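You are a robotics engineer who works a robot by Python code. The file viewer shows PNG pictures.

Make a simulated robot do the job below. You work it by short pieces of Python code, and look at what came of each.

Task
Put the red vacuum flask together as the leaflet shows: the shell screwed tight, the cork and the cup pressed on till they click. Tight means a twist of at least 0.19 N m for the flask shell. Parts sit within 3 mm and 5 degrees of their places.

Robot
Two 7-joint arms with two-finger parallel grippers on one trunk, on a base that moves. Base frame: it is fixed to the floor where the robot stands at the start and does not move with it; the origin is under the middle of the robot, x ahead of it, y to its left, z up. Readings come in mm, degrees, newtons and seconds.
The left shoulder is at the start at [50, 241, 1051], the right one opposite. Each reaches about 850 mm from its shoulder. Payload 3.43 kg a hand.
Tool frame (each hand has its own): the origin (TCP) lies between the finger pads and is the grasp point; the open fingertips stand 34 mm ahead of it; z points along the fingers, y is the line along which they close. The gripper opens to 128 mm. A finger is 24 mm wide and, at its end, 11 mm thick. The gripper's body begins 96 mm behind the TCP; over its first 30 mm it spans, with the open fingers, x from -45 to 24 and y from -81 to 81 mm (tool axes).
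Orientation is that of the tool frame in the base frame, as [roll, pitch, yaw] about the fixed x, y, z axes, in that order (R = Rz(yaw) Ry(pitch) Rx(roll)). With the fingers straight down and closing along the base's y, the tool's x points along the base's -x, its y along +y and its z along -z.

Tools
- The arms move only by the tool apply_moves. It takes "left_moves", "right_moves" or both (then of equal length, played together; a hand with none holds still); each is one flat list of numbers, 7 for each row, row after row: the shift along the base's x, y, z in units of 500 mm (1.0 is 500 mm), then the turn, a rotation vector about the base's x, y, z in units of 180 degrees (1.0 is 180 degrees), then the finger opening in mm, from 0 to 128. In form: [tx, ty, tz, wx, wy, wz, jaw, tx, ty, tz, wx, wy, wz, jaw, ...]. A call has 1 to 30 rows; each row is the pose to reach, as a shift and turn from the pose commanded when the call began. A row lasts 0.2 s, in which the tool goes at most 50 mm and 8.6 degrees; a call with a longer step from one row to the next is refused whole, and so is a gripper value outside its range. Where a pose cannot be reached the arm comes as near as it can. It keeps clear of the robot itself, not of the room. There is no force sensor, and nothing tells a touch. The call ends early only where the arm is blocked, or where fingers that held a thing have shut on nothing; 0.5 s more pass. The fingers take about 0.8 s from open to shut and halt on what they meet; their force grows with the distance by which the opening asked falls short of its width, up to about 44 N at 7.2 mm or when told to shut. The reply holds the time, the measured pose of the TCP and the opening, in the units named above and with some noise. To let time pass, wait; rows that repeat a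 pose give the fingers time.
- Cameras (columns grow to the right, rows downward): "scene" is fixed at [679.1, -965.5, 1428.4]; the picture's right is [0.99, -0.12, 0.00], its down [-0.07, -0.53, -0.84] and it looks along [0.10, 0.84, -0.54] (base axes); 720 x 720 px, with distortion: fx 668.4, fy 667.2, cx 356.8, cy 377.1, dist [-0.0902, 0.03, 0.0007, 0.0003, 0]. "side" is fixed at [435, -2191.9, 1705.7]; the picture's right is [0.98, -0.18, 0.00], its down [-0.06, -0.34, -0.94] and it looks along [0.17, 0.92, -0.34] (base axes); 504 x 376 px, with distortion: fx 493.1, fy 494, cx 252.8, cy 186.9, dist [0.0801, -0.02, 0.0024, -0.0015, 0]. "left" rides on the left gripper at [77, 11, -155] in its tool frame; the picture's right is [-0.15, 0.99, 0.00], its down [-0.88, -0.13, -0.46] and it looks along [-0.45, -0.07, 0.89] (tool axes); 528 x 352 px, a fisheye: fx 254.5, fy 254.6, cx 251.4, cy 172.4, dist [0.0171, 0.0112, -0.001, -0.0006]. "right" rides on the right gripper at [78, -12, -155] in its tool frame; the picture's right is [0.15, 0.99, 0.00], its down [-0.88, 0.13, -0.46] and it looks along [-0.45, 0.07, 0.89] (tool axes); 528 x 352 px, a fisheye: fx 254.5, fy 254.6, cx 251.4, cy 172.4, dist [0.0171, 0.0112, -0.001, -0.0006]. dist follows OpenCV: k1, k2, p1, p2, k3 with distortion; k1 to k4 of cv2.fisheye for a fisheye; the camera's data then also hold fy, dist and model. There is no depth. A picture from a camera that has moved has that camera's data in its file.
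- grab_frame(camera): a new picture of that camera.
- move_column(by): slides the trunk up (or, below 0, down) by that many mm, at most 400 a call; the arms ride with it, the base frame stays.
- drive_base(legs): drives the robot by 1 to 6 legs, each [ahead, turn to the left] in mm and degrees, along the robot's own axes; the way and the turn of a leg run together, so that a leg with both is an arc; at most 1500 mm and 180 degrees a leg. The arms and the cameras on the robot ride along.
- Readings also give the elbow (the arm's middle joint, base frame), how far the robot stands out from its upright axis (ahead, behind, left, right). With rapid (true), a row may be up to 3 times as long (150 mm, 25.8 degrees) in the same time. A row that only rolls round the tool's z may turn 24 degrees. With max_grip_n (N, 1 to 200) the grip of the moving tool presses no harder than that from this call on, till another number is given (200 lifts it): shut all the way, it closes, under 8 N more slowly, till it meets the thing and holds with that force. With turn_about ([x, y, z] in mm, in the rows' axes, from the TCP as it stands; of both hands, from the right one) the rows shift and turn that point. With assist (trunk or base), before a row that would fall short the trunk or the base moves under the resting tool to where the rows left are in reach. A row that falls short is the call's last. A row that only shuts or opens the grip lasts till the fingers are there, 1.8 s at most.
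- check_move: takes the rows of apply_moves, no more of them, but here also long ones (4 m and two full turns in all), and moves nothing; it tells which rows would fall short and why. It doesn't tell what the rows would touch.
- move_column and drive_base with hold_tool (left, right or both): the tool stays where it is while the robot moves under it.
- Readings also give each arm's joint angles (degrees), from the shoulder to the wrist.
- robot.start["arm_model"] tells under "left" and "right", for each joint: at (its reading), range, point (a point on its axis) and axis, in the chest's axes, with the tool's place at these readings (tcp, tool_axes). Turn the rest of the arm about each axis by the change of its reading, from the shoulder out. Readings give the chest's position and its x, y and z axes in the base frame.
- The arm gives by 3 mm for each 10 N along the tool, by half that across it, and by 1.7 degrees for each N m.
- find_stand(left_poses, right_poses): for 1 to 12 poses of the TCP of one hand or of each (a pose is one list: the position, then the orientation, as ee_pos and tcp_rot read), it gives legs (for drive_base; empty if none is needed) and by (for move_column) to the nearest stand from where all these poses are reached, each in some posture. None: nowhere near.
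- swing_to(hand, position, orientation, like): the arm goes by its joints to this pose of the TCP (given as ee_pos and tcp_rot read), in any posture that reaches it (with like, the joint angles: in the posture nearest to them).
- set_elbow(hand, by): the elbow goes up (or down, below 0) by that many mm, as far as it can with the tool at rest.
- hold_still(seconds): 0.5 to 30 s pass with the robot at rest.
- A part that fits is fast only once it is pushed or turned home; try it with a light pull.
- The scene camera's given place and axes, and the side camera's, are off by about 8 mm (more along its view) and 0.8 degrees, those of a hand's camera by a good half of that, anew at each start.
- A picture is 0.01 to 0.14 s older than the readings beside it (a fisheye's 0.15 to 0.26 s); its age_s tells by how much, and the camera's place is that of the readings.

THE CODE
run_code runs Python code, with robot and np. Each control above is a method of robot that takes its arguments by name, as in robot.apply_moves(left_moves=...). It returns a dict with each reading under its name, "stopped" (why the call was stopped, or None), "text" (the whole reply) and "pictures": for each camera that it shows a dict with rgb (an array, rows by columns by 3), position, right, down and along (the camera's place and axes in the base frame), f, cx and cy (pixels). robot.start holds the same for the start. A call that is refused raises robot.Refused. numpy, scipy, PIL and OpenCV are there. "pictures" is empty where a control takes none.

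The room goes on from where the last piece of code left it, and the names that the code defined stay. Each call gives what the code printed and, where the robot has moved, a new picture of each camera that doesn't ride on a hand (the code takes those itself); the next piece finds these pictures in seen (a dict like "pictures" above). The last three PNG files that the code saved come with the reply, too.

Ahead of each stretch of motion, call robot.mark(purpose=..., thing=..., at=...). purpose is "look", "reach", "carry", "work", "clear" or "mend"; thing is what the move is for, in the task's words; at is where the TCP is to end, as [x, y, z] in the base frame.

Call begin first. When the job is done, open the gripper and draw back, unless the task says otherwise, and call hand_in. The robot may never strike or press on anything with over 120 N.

Request:
begin()

```text
The code runs in /workdir/runs/start0.
time_s: 0.0
left_ee_pos: [484.2, 230.6, 1024.7]
left_tcp_rot: [-180.0, 0.0, -179.9]
left_finger_gap: 128.1
left_joint angles: [106.7, 38.7, -76.3, 83.4, -78.7, 115.2, -131.1]
left_elbow: [294.1, 419.0, 1129.0]
right_ee_pos: [419.3, -136.5, 1073.2]
right_tcp_rot: [-180.0, 0.0, 179.9]
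right_finger_gap: 128.0
right_joint angles: [115.1, 29.9, -76.1, 89.5, -66.2, 115.2, -112.2]
right_elbow: [300.1, -377.8, 1174.2]
trunk travel left (down, up): [-223.0, 178.0]
robot x, y, heading: [2.4, -0.5, -0.3]
stands out: [532.0, 280.0, 489.0, 447.0]
chest position: [0.2, 0.7, 1051.2]
chest axes: [[1.0, 0.0, 0.0], [0.0, 1.0, 0.0], [0.0, 0.0, 1.0]]
at 0 s; pictures: scene, side
```

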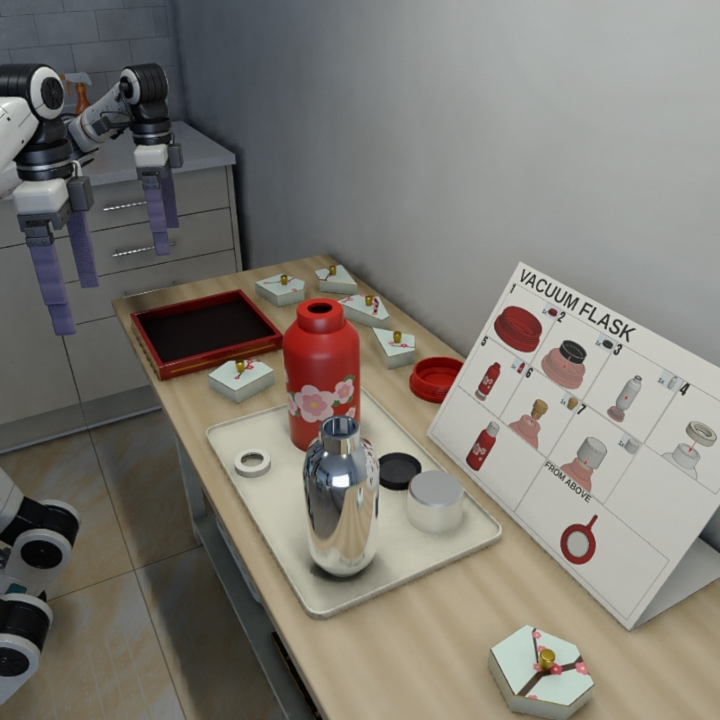

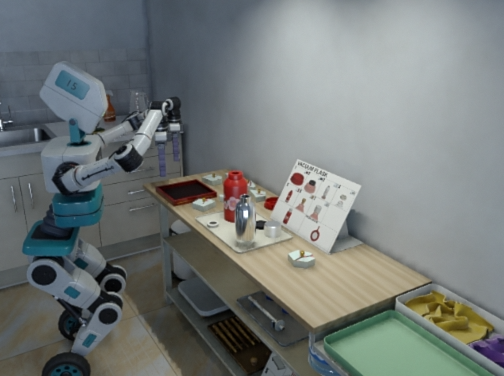

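```python
from PIL import Image
import cv2
print(robot.start.keys())
print(robot.start['arm_model'])
def save(p,name,crop=None,s=1):
    im=Image.fromarray(p['rgb'])
    if crop: im=im.crop(crop)
    im=im.resize((int(im.width*s),int(im.height*s)),Image.LANCZOS)
    im.save(name)
def grab(c):
    r=robot.grab_frame(camera=c); return r['pictures'][c]
sc=grab('scene')
print({k:v for k,v in sc.items() if k!='rgb'})
save(sc,'a.png',(410,250,720,640),3.2)
L=grab('left');R=grab('right')
print({k:v for k,v in L.items() if k!='rgb'})
save(L,'b.png',None,2);save(R,'c.png',None,2)
```

```text
dict_keys(['stopped', 'text', 'time_s', 'left_ee_pos', 'left_tcp_rot', 'left_finger_gap', 'left_joint angles', 'left_elbow', 'right_ee_pos', 'right_tcp_rot', 'right_finger_gap', 'right_joint angles', 'right_elbow', 'trunk travel left (down, up)', 'robot x, y, heading', 'stands out', 'chest position', 'chest axes', 'pictures', 'arm_model'])
{'left': {'at': [106.72, 38.7, -76.25, 83.4, -78.73, 115.16, -131.08], 'range': [[-66.0, 170.0], [-23.0, 147.0], [-147.0, 147.0], [2.0, 144.0], [-164.0, 164.0], [-115.0, 115.0], [-172.0, 172.0]], 'point': [[50.0, 176.7, 0.0], [50.0, 241.1, 0.0], [119.5, 299.3, 20.9], [292.0, 419.8, 77.6], [362.8, 368.6, 122.0], [484.4, 229.6, 208.8], [484.4, 229.6, 153.8]], 'axis': [[0.0, -1.0, 0.0], [-0.2877, 0.0, 0.9577], [-0.7475, -0.6252, -0.2245], [0.4217, -0.1854, -0.8876], [-0.5958, 0.6812, -0.4254], [0.7527, 0.6583, -0.0001], [-0.0001, 0.0003, 1.0]], 'slides': [False, False, False, False, False, False, False], 'tcp': [484.4, 229.5, -27.2], 'tool_axes': [[-1.0, -0.0016, -0.0001], [-0.0016, 1.0, -0.0003], [0.0001, -0.0003, -1.0]]}, 'right': {'at': [115.13, 29.85, -76.14, 89.53, -66.23, 115.16, -112.23], 'range': [[-66.0, 170.0], [-23.0, 147.0], [-147.0, 147.0], [2.0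, 144.0], [-164.0, 164.0], [-115.0, 115.0], [-172.0, 172.0]], 'point': [[50.0, -176.8, 0.0], [50.0, -241.2, 0.0], [123.0, -287.4, 34.3], [300.1, -378.6, 122.6], [348.6, -308.3, 170.8], [418.4, -137.4, 257.5], [418.4, -137.3, 202.5]], 'axis': [[0.0, -1.0, 0.0], [0.4247, 0.0, -0.9053], [0.7852, -0.4978, 0.3684], [-0.5203, -0.2078, 0.8283], [0.3422, 0.8379, 0.4252], [-0.9257, 0.3781, 0.0], [0.0001, 0.0, -1.0]], 'slides': [False, False, False, False, False, False, False], 'tcp': [418.5, -137.3, 21.5], 'tool_axes': [[-1.0, -0.0002, -0.0001], [-0.0002, 1.0, 0.0], [0.0001, 0.0, -1.0]]}}
{'position': array([ 679.1, -965.5, 1428.4]), 'right': array([ 0.9924, -0.1231,  0.    ]), 'down': array([-0.0661, -0.5323, -0.8439]), 'along': array([ 0.1039,  0.8375, -0.5364]), 'f': 668.4, 'cx': 356.8, 'cy': 377.1, 'fy': 667.2, 'dist': array([-0.0902,  0.03  ,  0.0007,  0.0003,  0.    ]), 'model': 'radial', 'age_s': 0.036}
{'position': array([ 407.3,  240.5, 1179.5]), 'right': array([1.450e-01, 9.895e-01, 3.000e-04]), 'down': array([ 0.8802, -0.1291,  0.4566]), 'along': array([ 0.4518, -0.0659, -0.8897]), 'f': 254.5, 'cx': 251.4, 'cy': 172.4, 'fy': 254.6, 'dist': array([ 0.0171,  0.0112, -0.001 , -0.0006]), 'model': 'fisheye', 'age_s': 0.213}
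at 0 s; pictures: a.png, b.png, c.png
```

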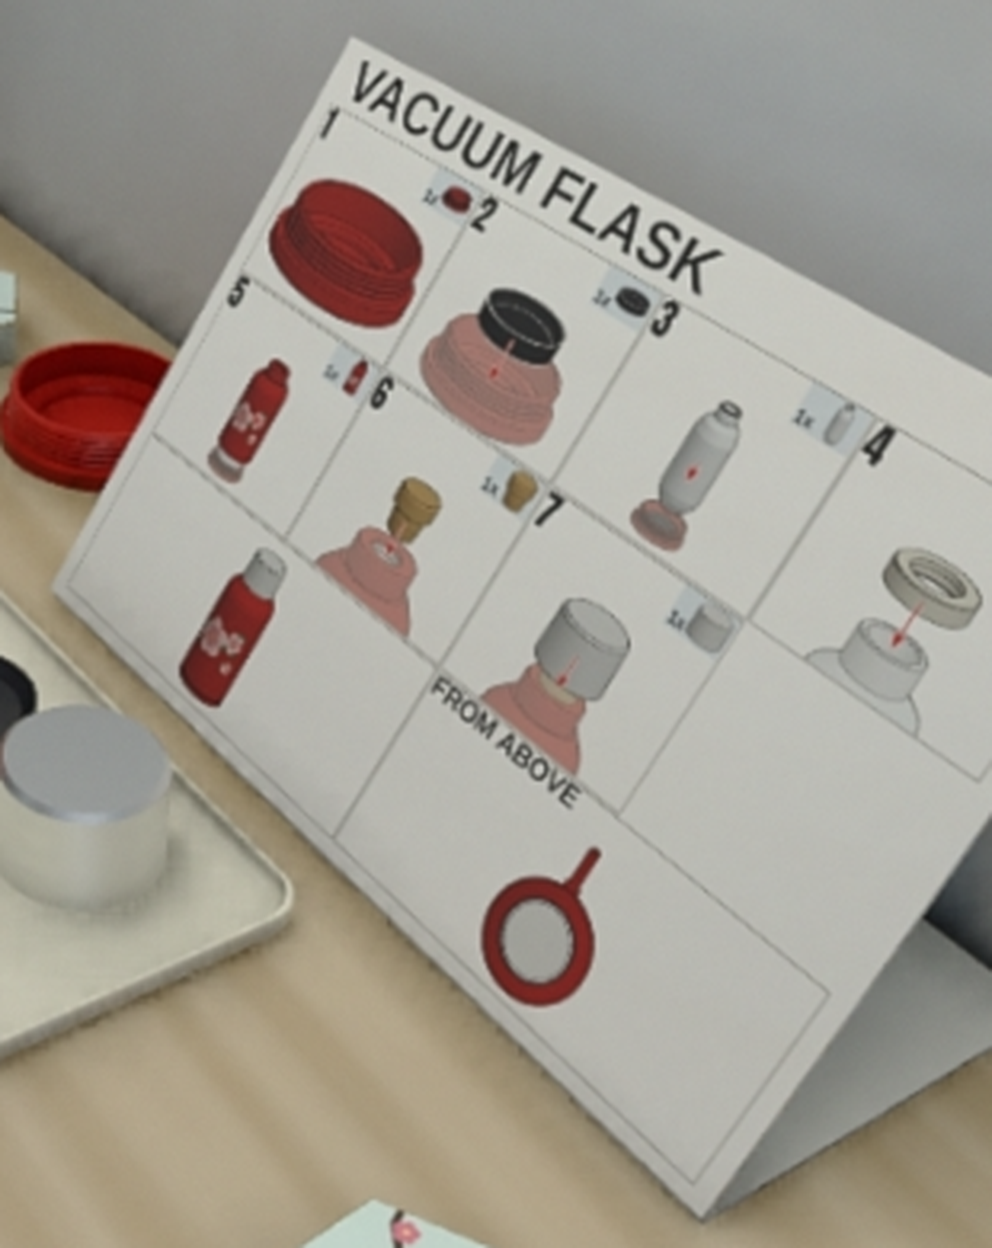

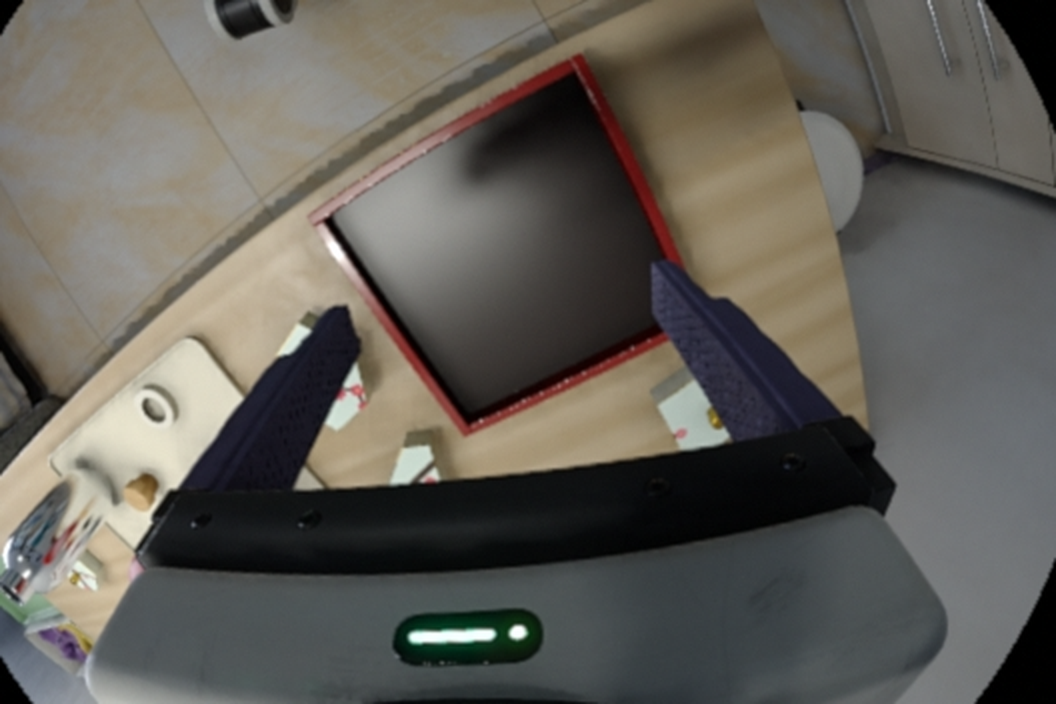

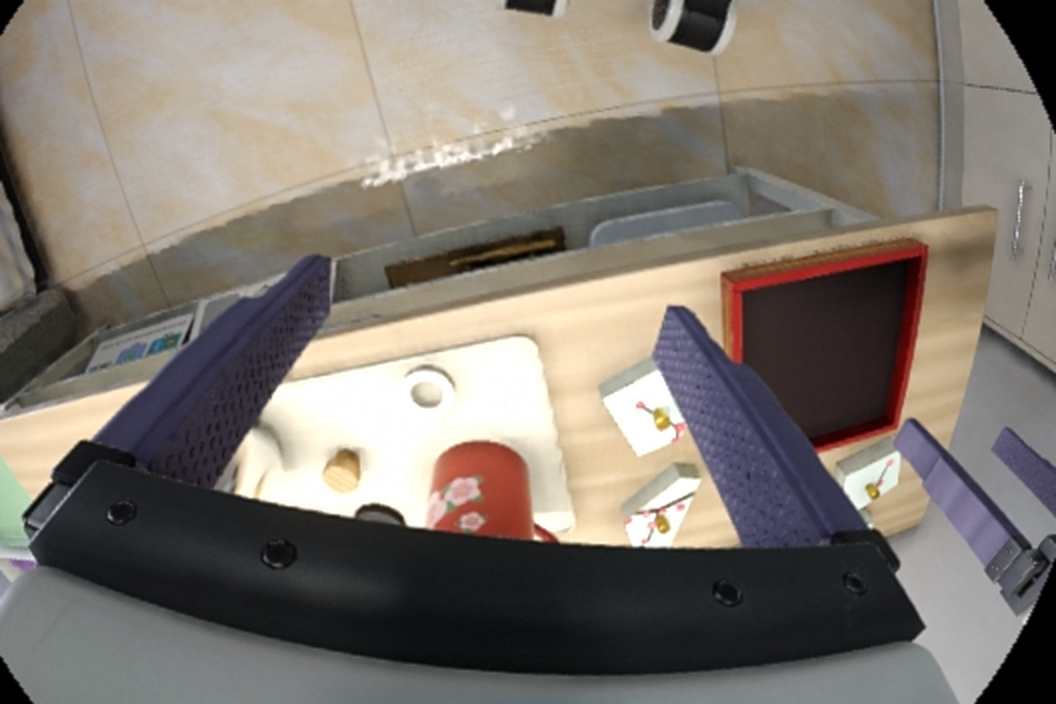

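```python
def avg(c,n=6):
    ps=[grab(c) for _ in range(n)]
    p=dict(ps[-1]); p['rgb']=np.clip(np.mean([q['rgb'].astype(float) for q in ps],0)+.5,0,255).astype(np.uint8)
    for k in ['position','right','down','along']: p[k]=np.mean([q[k] for q in ps],0)
    return p
sc=avg('scene');sd=avg('side');L0=avg('left');R0=avg('right')
sc0=sc;sd0=sd
save(sc,'a.png',(190,270,510,630),3.5)
save(sd,'b.png',(130,140,380,290),5)
save(sc,'c.png',(440,270,720,520),4.5)
```

```text
at 0 s; pictures: a.png, b.png, c.png
```

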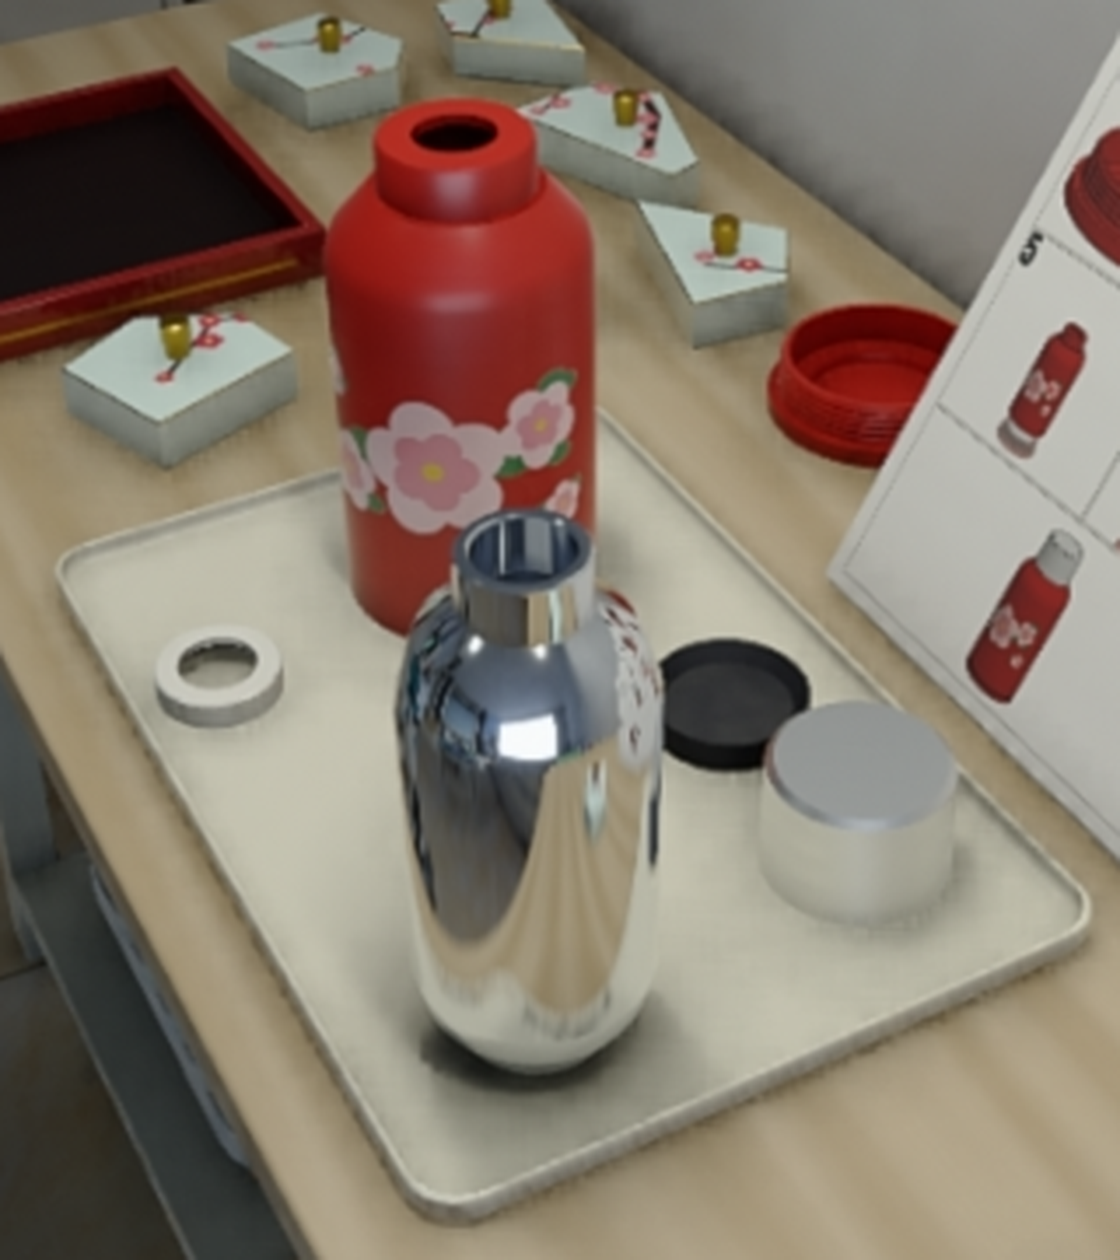

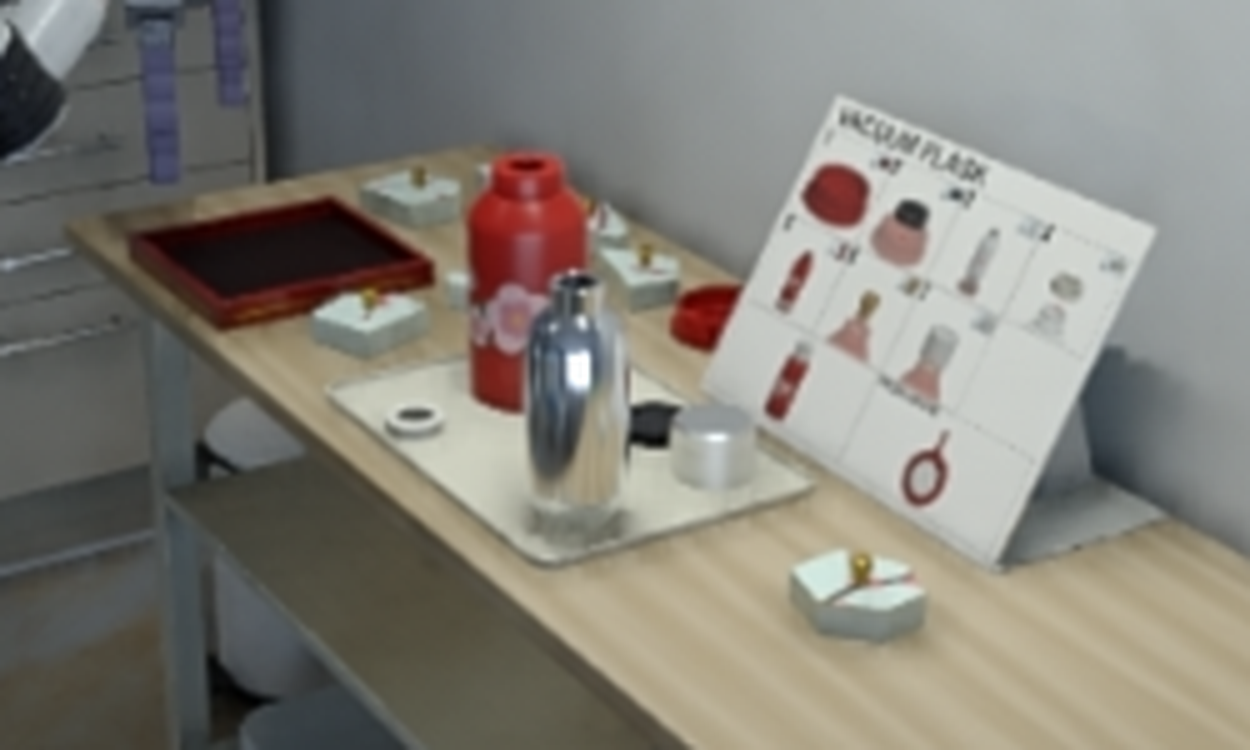

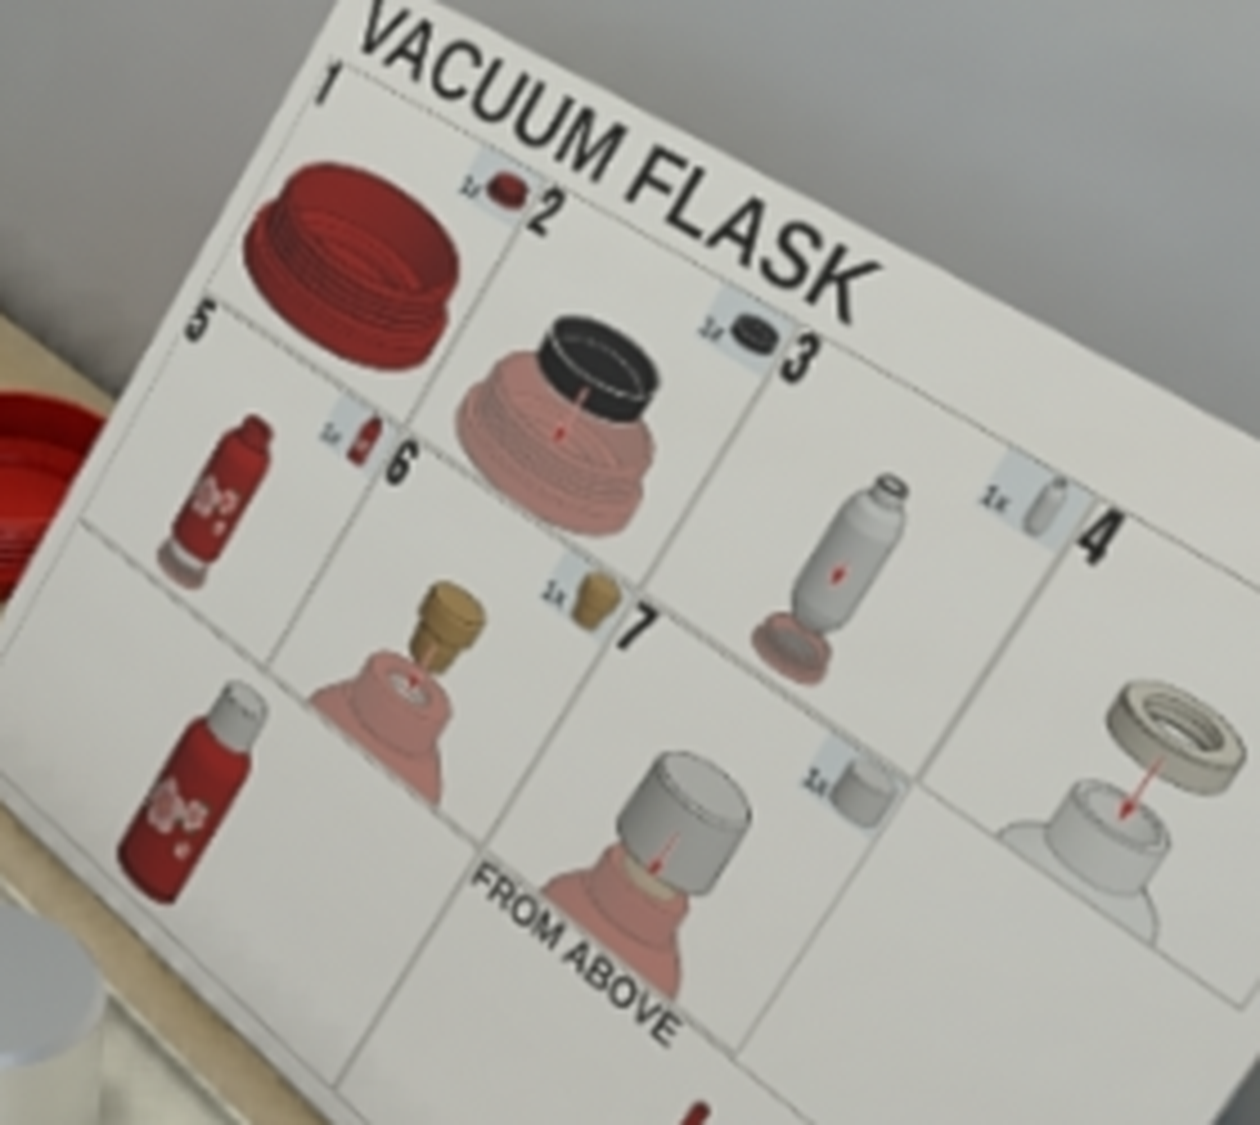

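```python
from scipy.spatial.transform import Rotation as Rot
from scipy.optimize import least_squares
from PIL import ImageDraw
def camR(p): return np.array([p['right'],p['down'],p['along']],float)
def proj(p,X):
    X=np.atleast_2d(np.array(X,float)); c=(X-p['position'])@camR(p).T
    d=p['dist']
    if p['model']=='fisheye':
        r=np.hypot(c[:,0],c[:,1])+1e-12; th=np.arctan2(r,c[:,2])
        td=th*(1+d[0]*th**2+d[1]*th**4+d[2]*th**6+d[3]*th**8)
        x=td*c[:,0]/r;y=td*c[:,1]/r
    else:
        a=c[:,0]/c[:,2];b=c[:,1]/c[:,2];r2=a*a+b*b
        k=1+d[0]*r2+d[1]*r2**2+d[4]*r2**3
        x=a*k+2*d[2]*a*b+d[3]*(r2+2*a*a);y=b*k+d[2]*(r2+2*b*b)+2*d[3]*a*b
    return np.stack([p['f']*x+p['cx'],p['fy']*y+p['cy']],1)
def ray(p,uv):
    uv=np.array(uv,float).reshape(-1,1,2)
    K=np.array([[p['f'],0,p['cx']],[0,p['fy'],p['cy']],[0,0,1]])
    if p['model']=='fisheye': n=cv2.fisheye.undistortPoints(uv,K,np.array(p['dist'],float))
    else: n=cv2.undistortPoints(uv,K,np.array(p['dist'],float))
    n=n.reshape(-1,2); v=np.c_[n,np.ones(len(n))]@camR(p)
    return v/np.linalg.norm(v,axis=1,keepdims=True)
def onz(p,uv,z):
    v=ray(p,uv); t=(z-p['position'][2])/v[:,2]
    return p['position']+v*t[:,None]
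def tri(obs):
    A=np.zeros((3,3));b=np.zeros(3)
    for p,uv in obs:
        v=ray(p,uv)[0];M=np.eye(3)-np.outer(v,v);A+=M;b+=M@p['position']
    X=np.linalg.solve(A,b)
    return X,[np.round(proj(p,X)[0]-uv,1) for p,uv in obs]
def view(p,name,crop,s,pts=None,curves=None,grid=10,gamma=1):
    rgb=p['rgb']
    if gamma!=1: rgb=(255*(rgb/255.)**gamma).astype(np.uint8)
    im=Image.fromarray(rgb).crop(crop); im=im.resize((int(im.width*s),int(im.height*s)),Image.BICUBIC)
    d=ImageDraw.Draw(im)
    f=lambda u,v:((u+.5-crop[0])*s,(v+.5-crop[1])*s)
    if grid:
        for u in range(-(-crop[0]//grid)*grid,crop[2],grid):
            x,_=f(u,0); d.line([x,0,x,8],fill='yellow'); d.text((x+2,8),str(u),fill='cyan')
            for v in range(-(-crop[1]//grid)*grid,crop[3],grid):
                x,y=f(u,v); d.rectangle([x-.5,y-.5,x+.5,y+.5],fill='cyan')
        for v in range(-(-crop[1]//grid)*grid,crop[3],grid):
            _,y=f(0,v); d.line([0,y,8,y],fill='yellow'); d.text((10,y-5),str(v),fill='cyan')
    if pts is not None:
        for u,v in pts:
            x,y=f(u,v); d.ellipse([x-2,y-2,x+2,y+2],outline='lime')
    for c in curves or []:
        for u,v in proj(p,c):
            x,y=f(u,v); d.rectangle([x-.6,y-.6,x+.6,y+.6],fill='lime')
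    if name: im.save(name)
    return im
view(R0,'a.png',(110,100,400,290),4.5,gamma=1.8)
view(L0,'b.png',(0,100,260,320),5)
view(sc,'c.png',(100,240,430,500),4)
np.set_printoptions(precision=2,suppress=True,linewidth=150)
print(tri([(sc,(252.5,460)),(R0,(214,194)),(L0,(76,202.5)),(sd,(212.5,223))]))
```

```text
(array([ 619.53, -180.68,  793.99]), [array([-0.3, -1.4]), array([1.5, 0.2]), array([-1.7, -0.2]), array([0.6, 0.8])])
at 0 s; pictures: a.png, b.png, c.png
```

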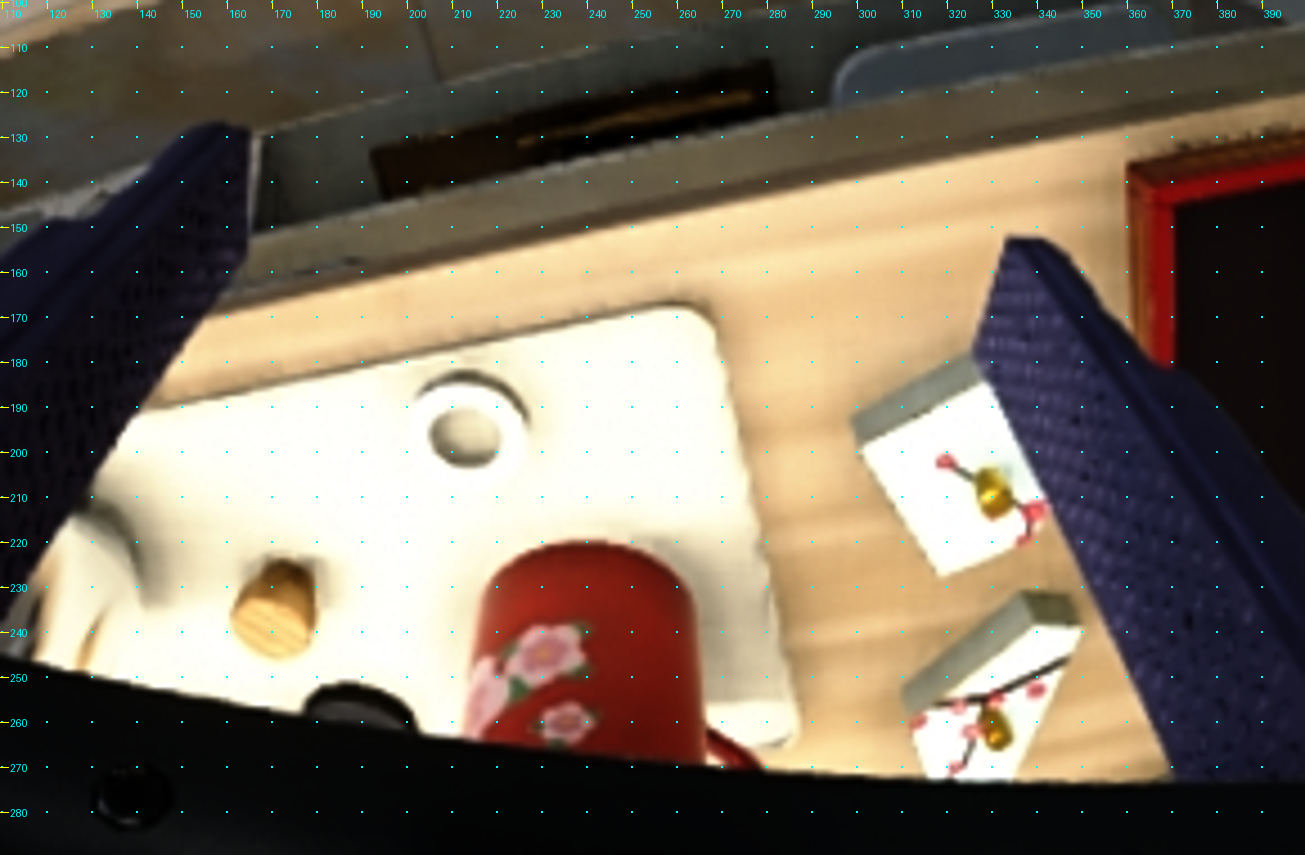

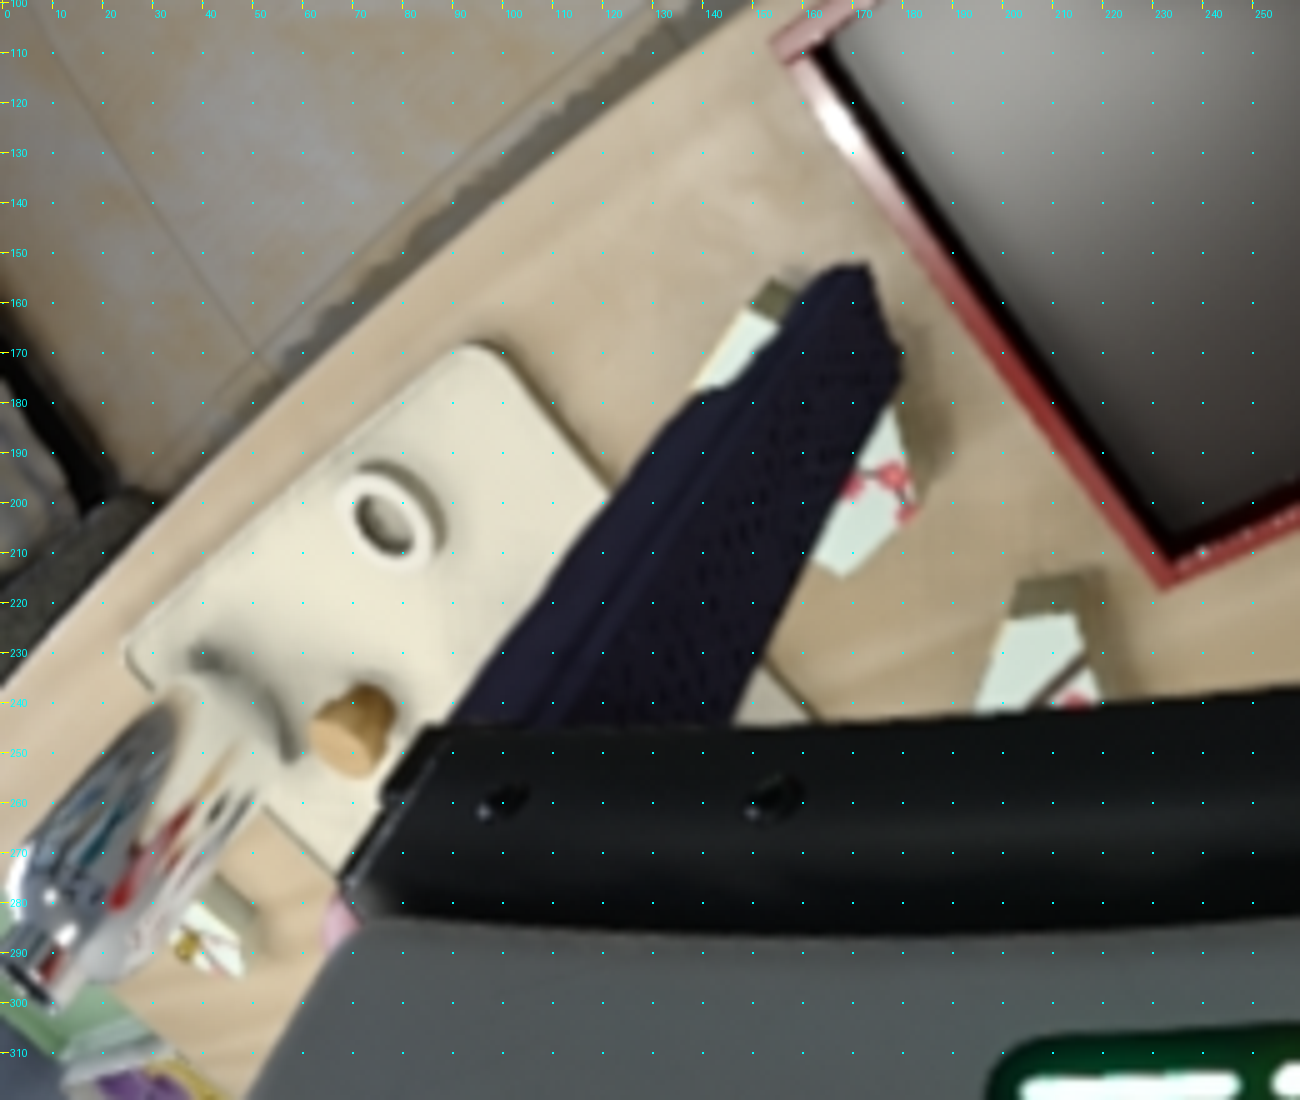

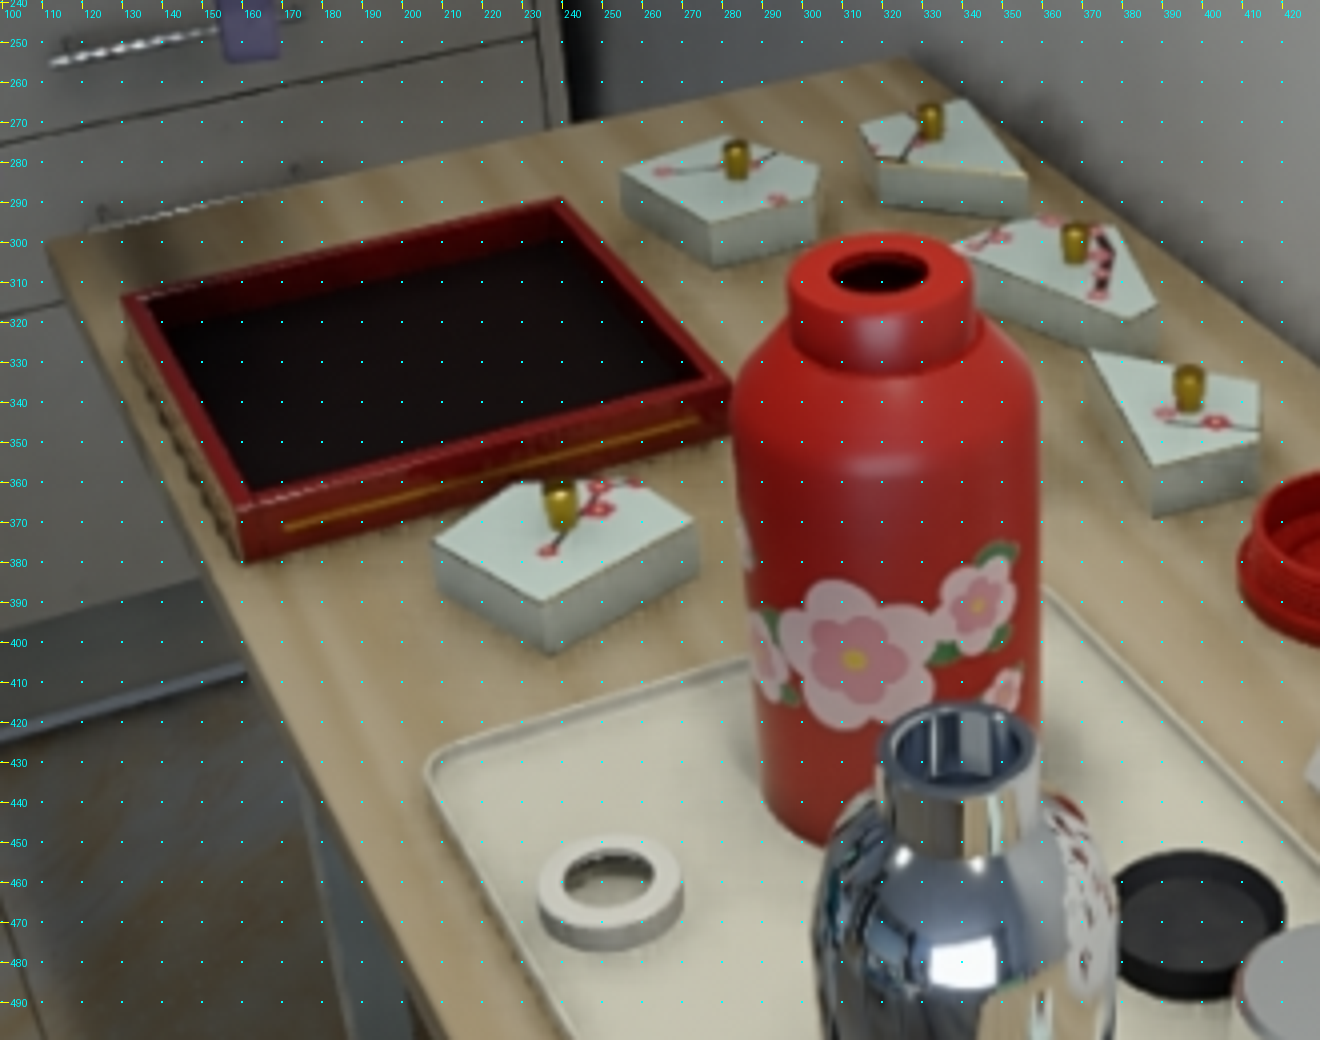

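```python
view(R0,'a.png',(280,90,528,290),5)
view(L0,'b.png',(140,10,400,250),5)
view(sc,'c.png',(0,140,220,350),6)
```

```text
at 0 s; pictures: a.png, b.png, c.png
```

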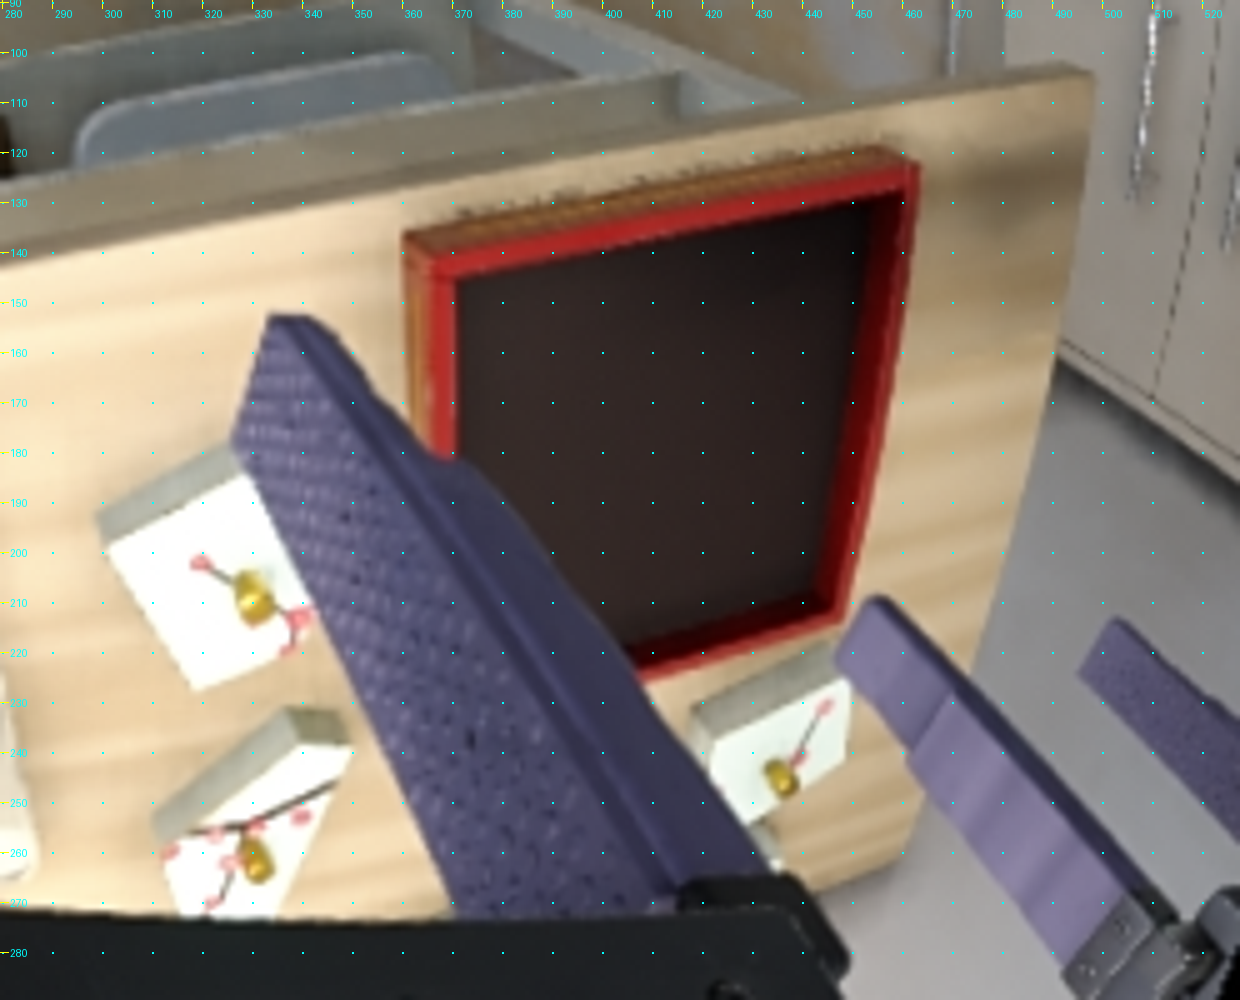

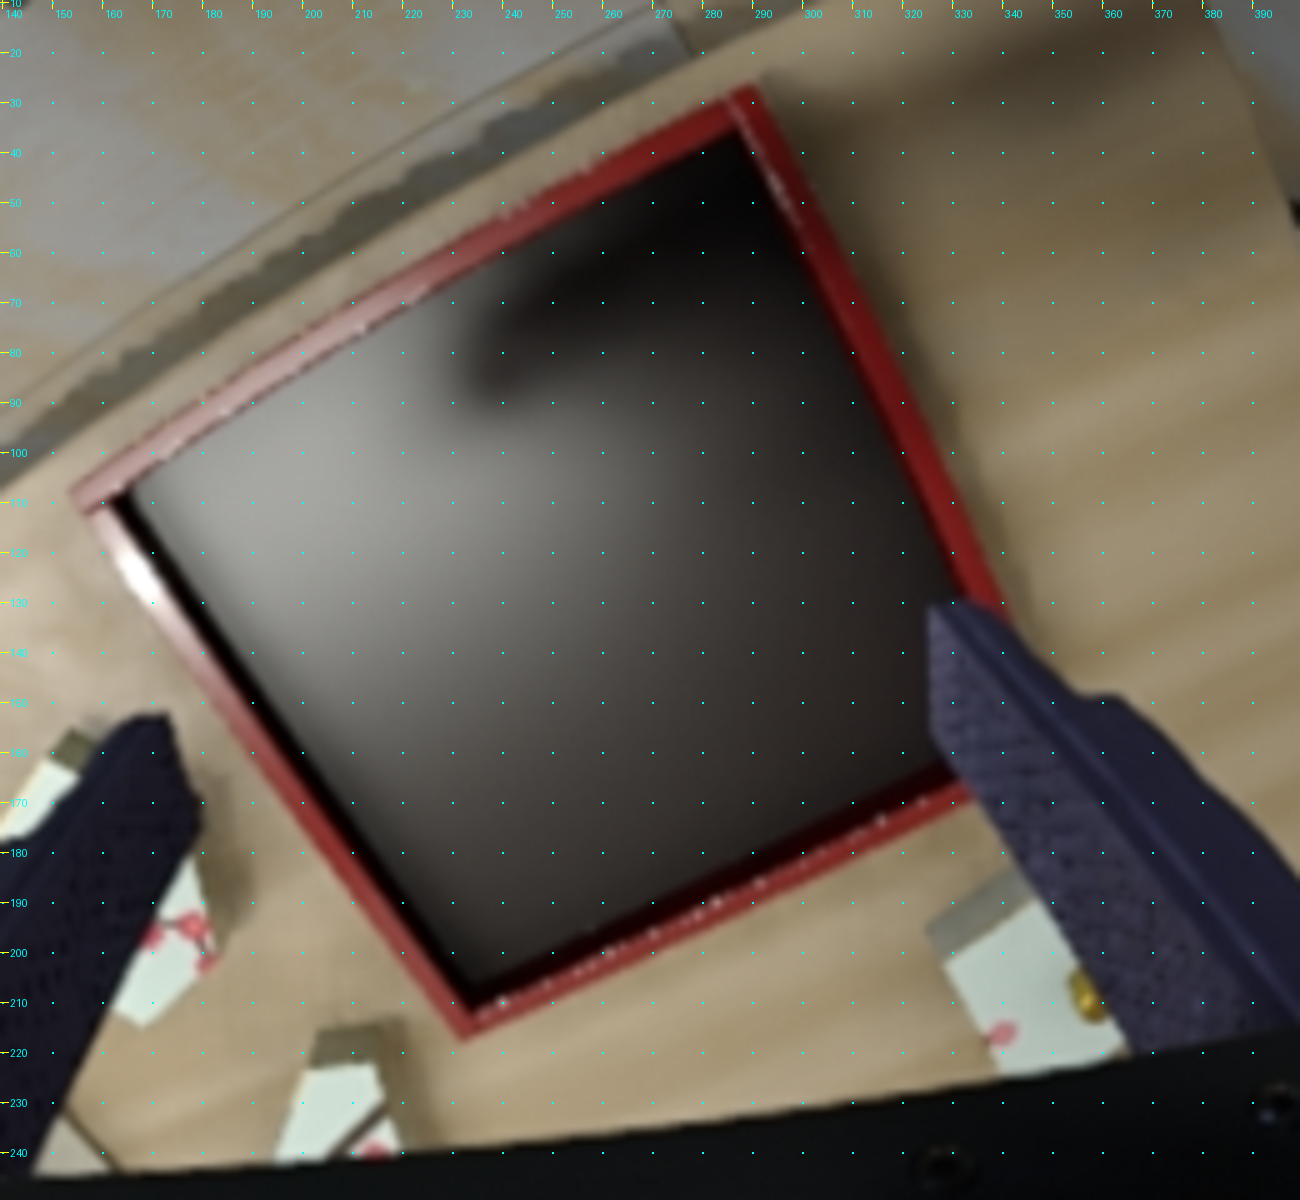

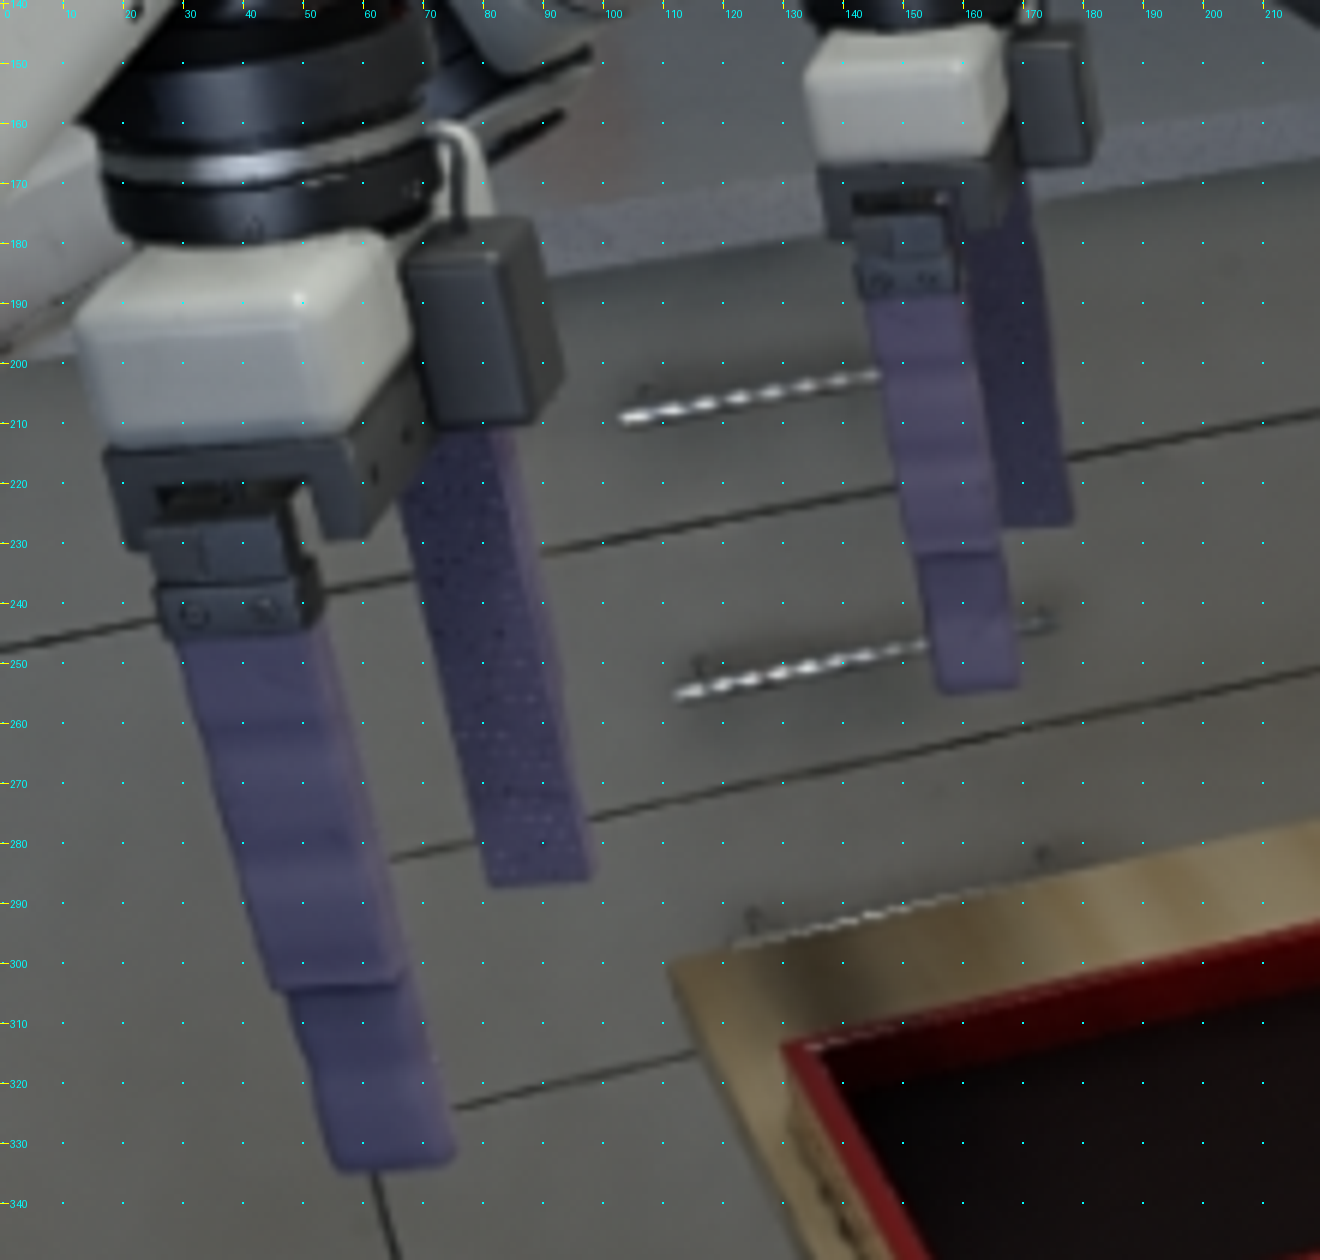

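```python
def rpy(a): return Rot.from_euler('xyz',a,degrees=True)
st=robot.grab_frame(camera='scene'); print(st['text'])
def state(n=8):
    rs=[robot.grab_frame(camera='side') for _ in range(n)]
    o={}
    for h in ['left','right']:
        o[h]=(np.mean([r[h+'_ee_pos'] for r in rs],0),Rot.concatenate([rpy(r[h+'_tcp_rot']) for r in rs]).mean(),np.mean([r[h+'_finger_gap'] for r in rs]))
    return o
try:
    S0=state()
except Exception as e:
    print('ERR',e); S0={h:(np.array(robot.start[h+'_ee_pos']),rpy(robot.start[h+'_tcp_rot']),128) for h in ['left','right']}
def T(S,h,x): return S[h][0]+S[h][1].apply(x)
for h in S0: print(S0[h][0],S0[h][1].as_euler('xyz',degrees=True),S0[h][2])
for h,p in [('right',R0),('left',L0)]:
    print(proj(p,T(S0,h,[[12,64,34],[-12,64,34],[12,-64,34],[-12,-64,34]])))
    print(proj(sc,T(S0,h,[[12,64,34],[-12,64,34],[12,-75,34],[-12,-75,34],[-12,-64,34]])))
print(proj(R0,T(S0,'left',[[12,64,34],[-12,64,34],[12,-75,34],[-12,-75,34]])))
view(sd,'a.png',(130,120,380,290),5.5)
```

```text
taken
ERR 'left_ee_pos'
[ 484.2  230.6 1024.7] [-180.     0.  -179.9] 128
[ 419.3 -136.5 1073.2] [-180.     0.   179.9] 128
[[331.19 151.44]
 [323.61 176.95]
 [174.35 129.27]
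 [173.58 156.73]]
[[ 88.02 286.02]
 [105.13 285.  ]
 [ 63.53 332.84]
 [ 83.04 331.61]
 [ 85.   327.44]]
[[330.61 126.81]
 [331.28 154.29]
 [173.73 148.71]
 [181.16 174.36]]
[[169.11 227.66]
 [181.71 226.99]
 [159.94 254.78]
 [173.81 254.  ]
 [174.49 251.66]]
[[497.84 210.96]
 [491.16 222.43]
 [449.49 205.92]
 [442.1  219.57]]
at 0 s; pictures: a.png
```

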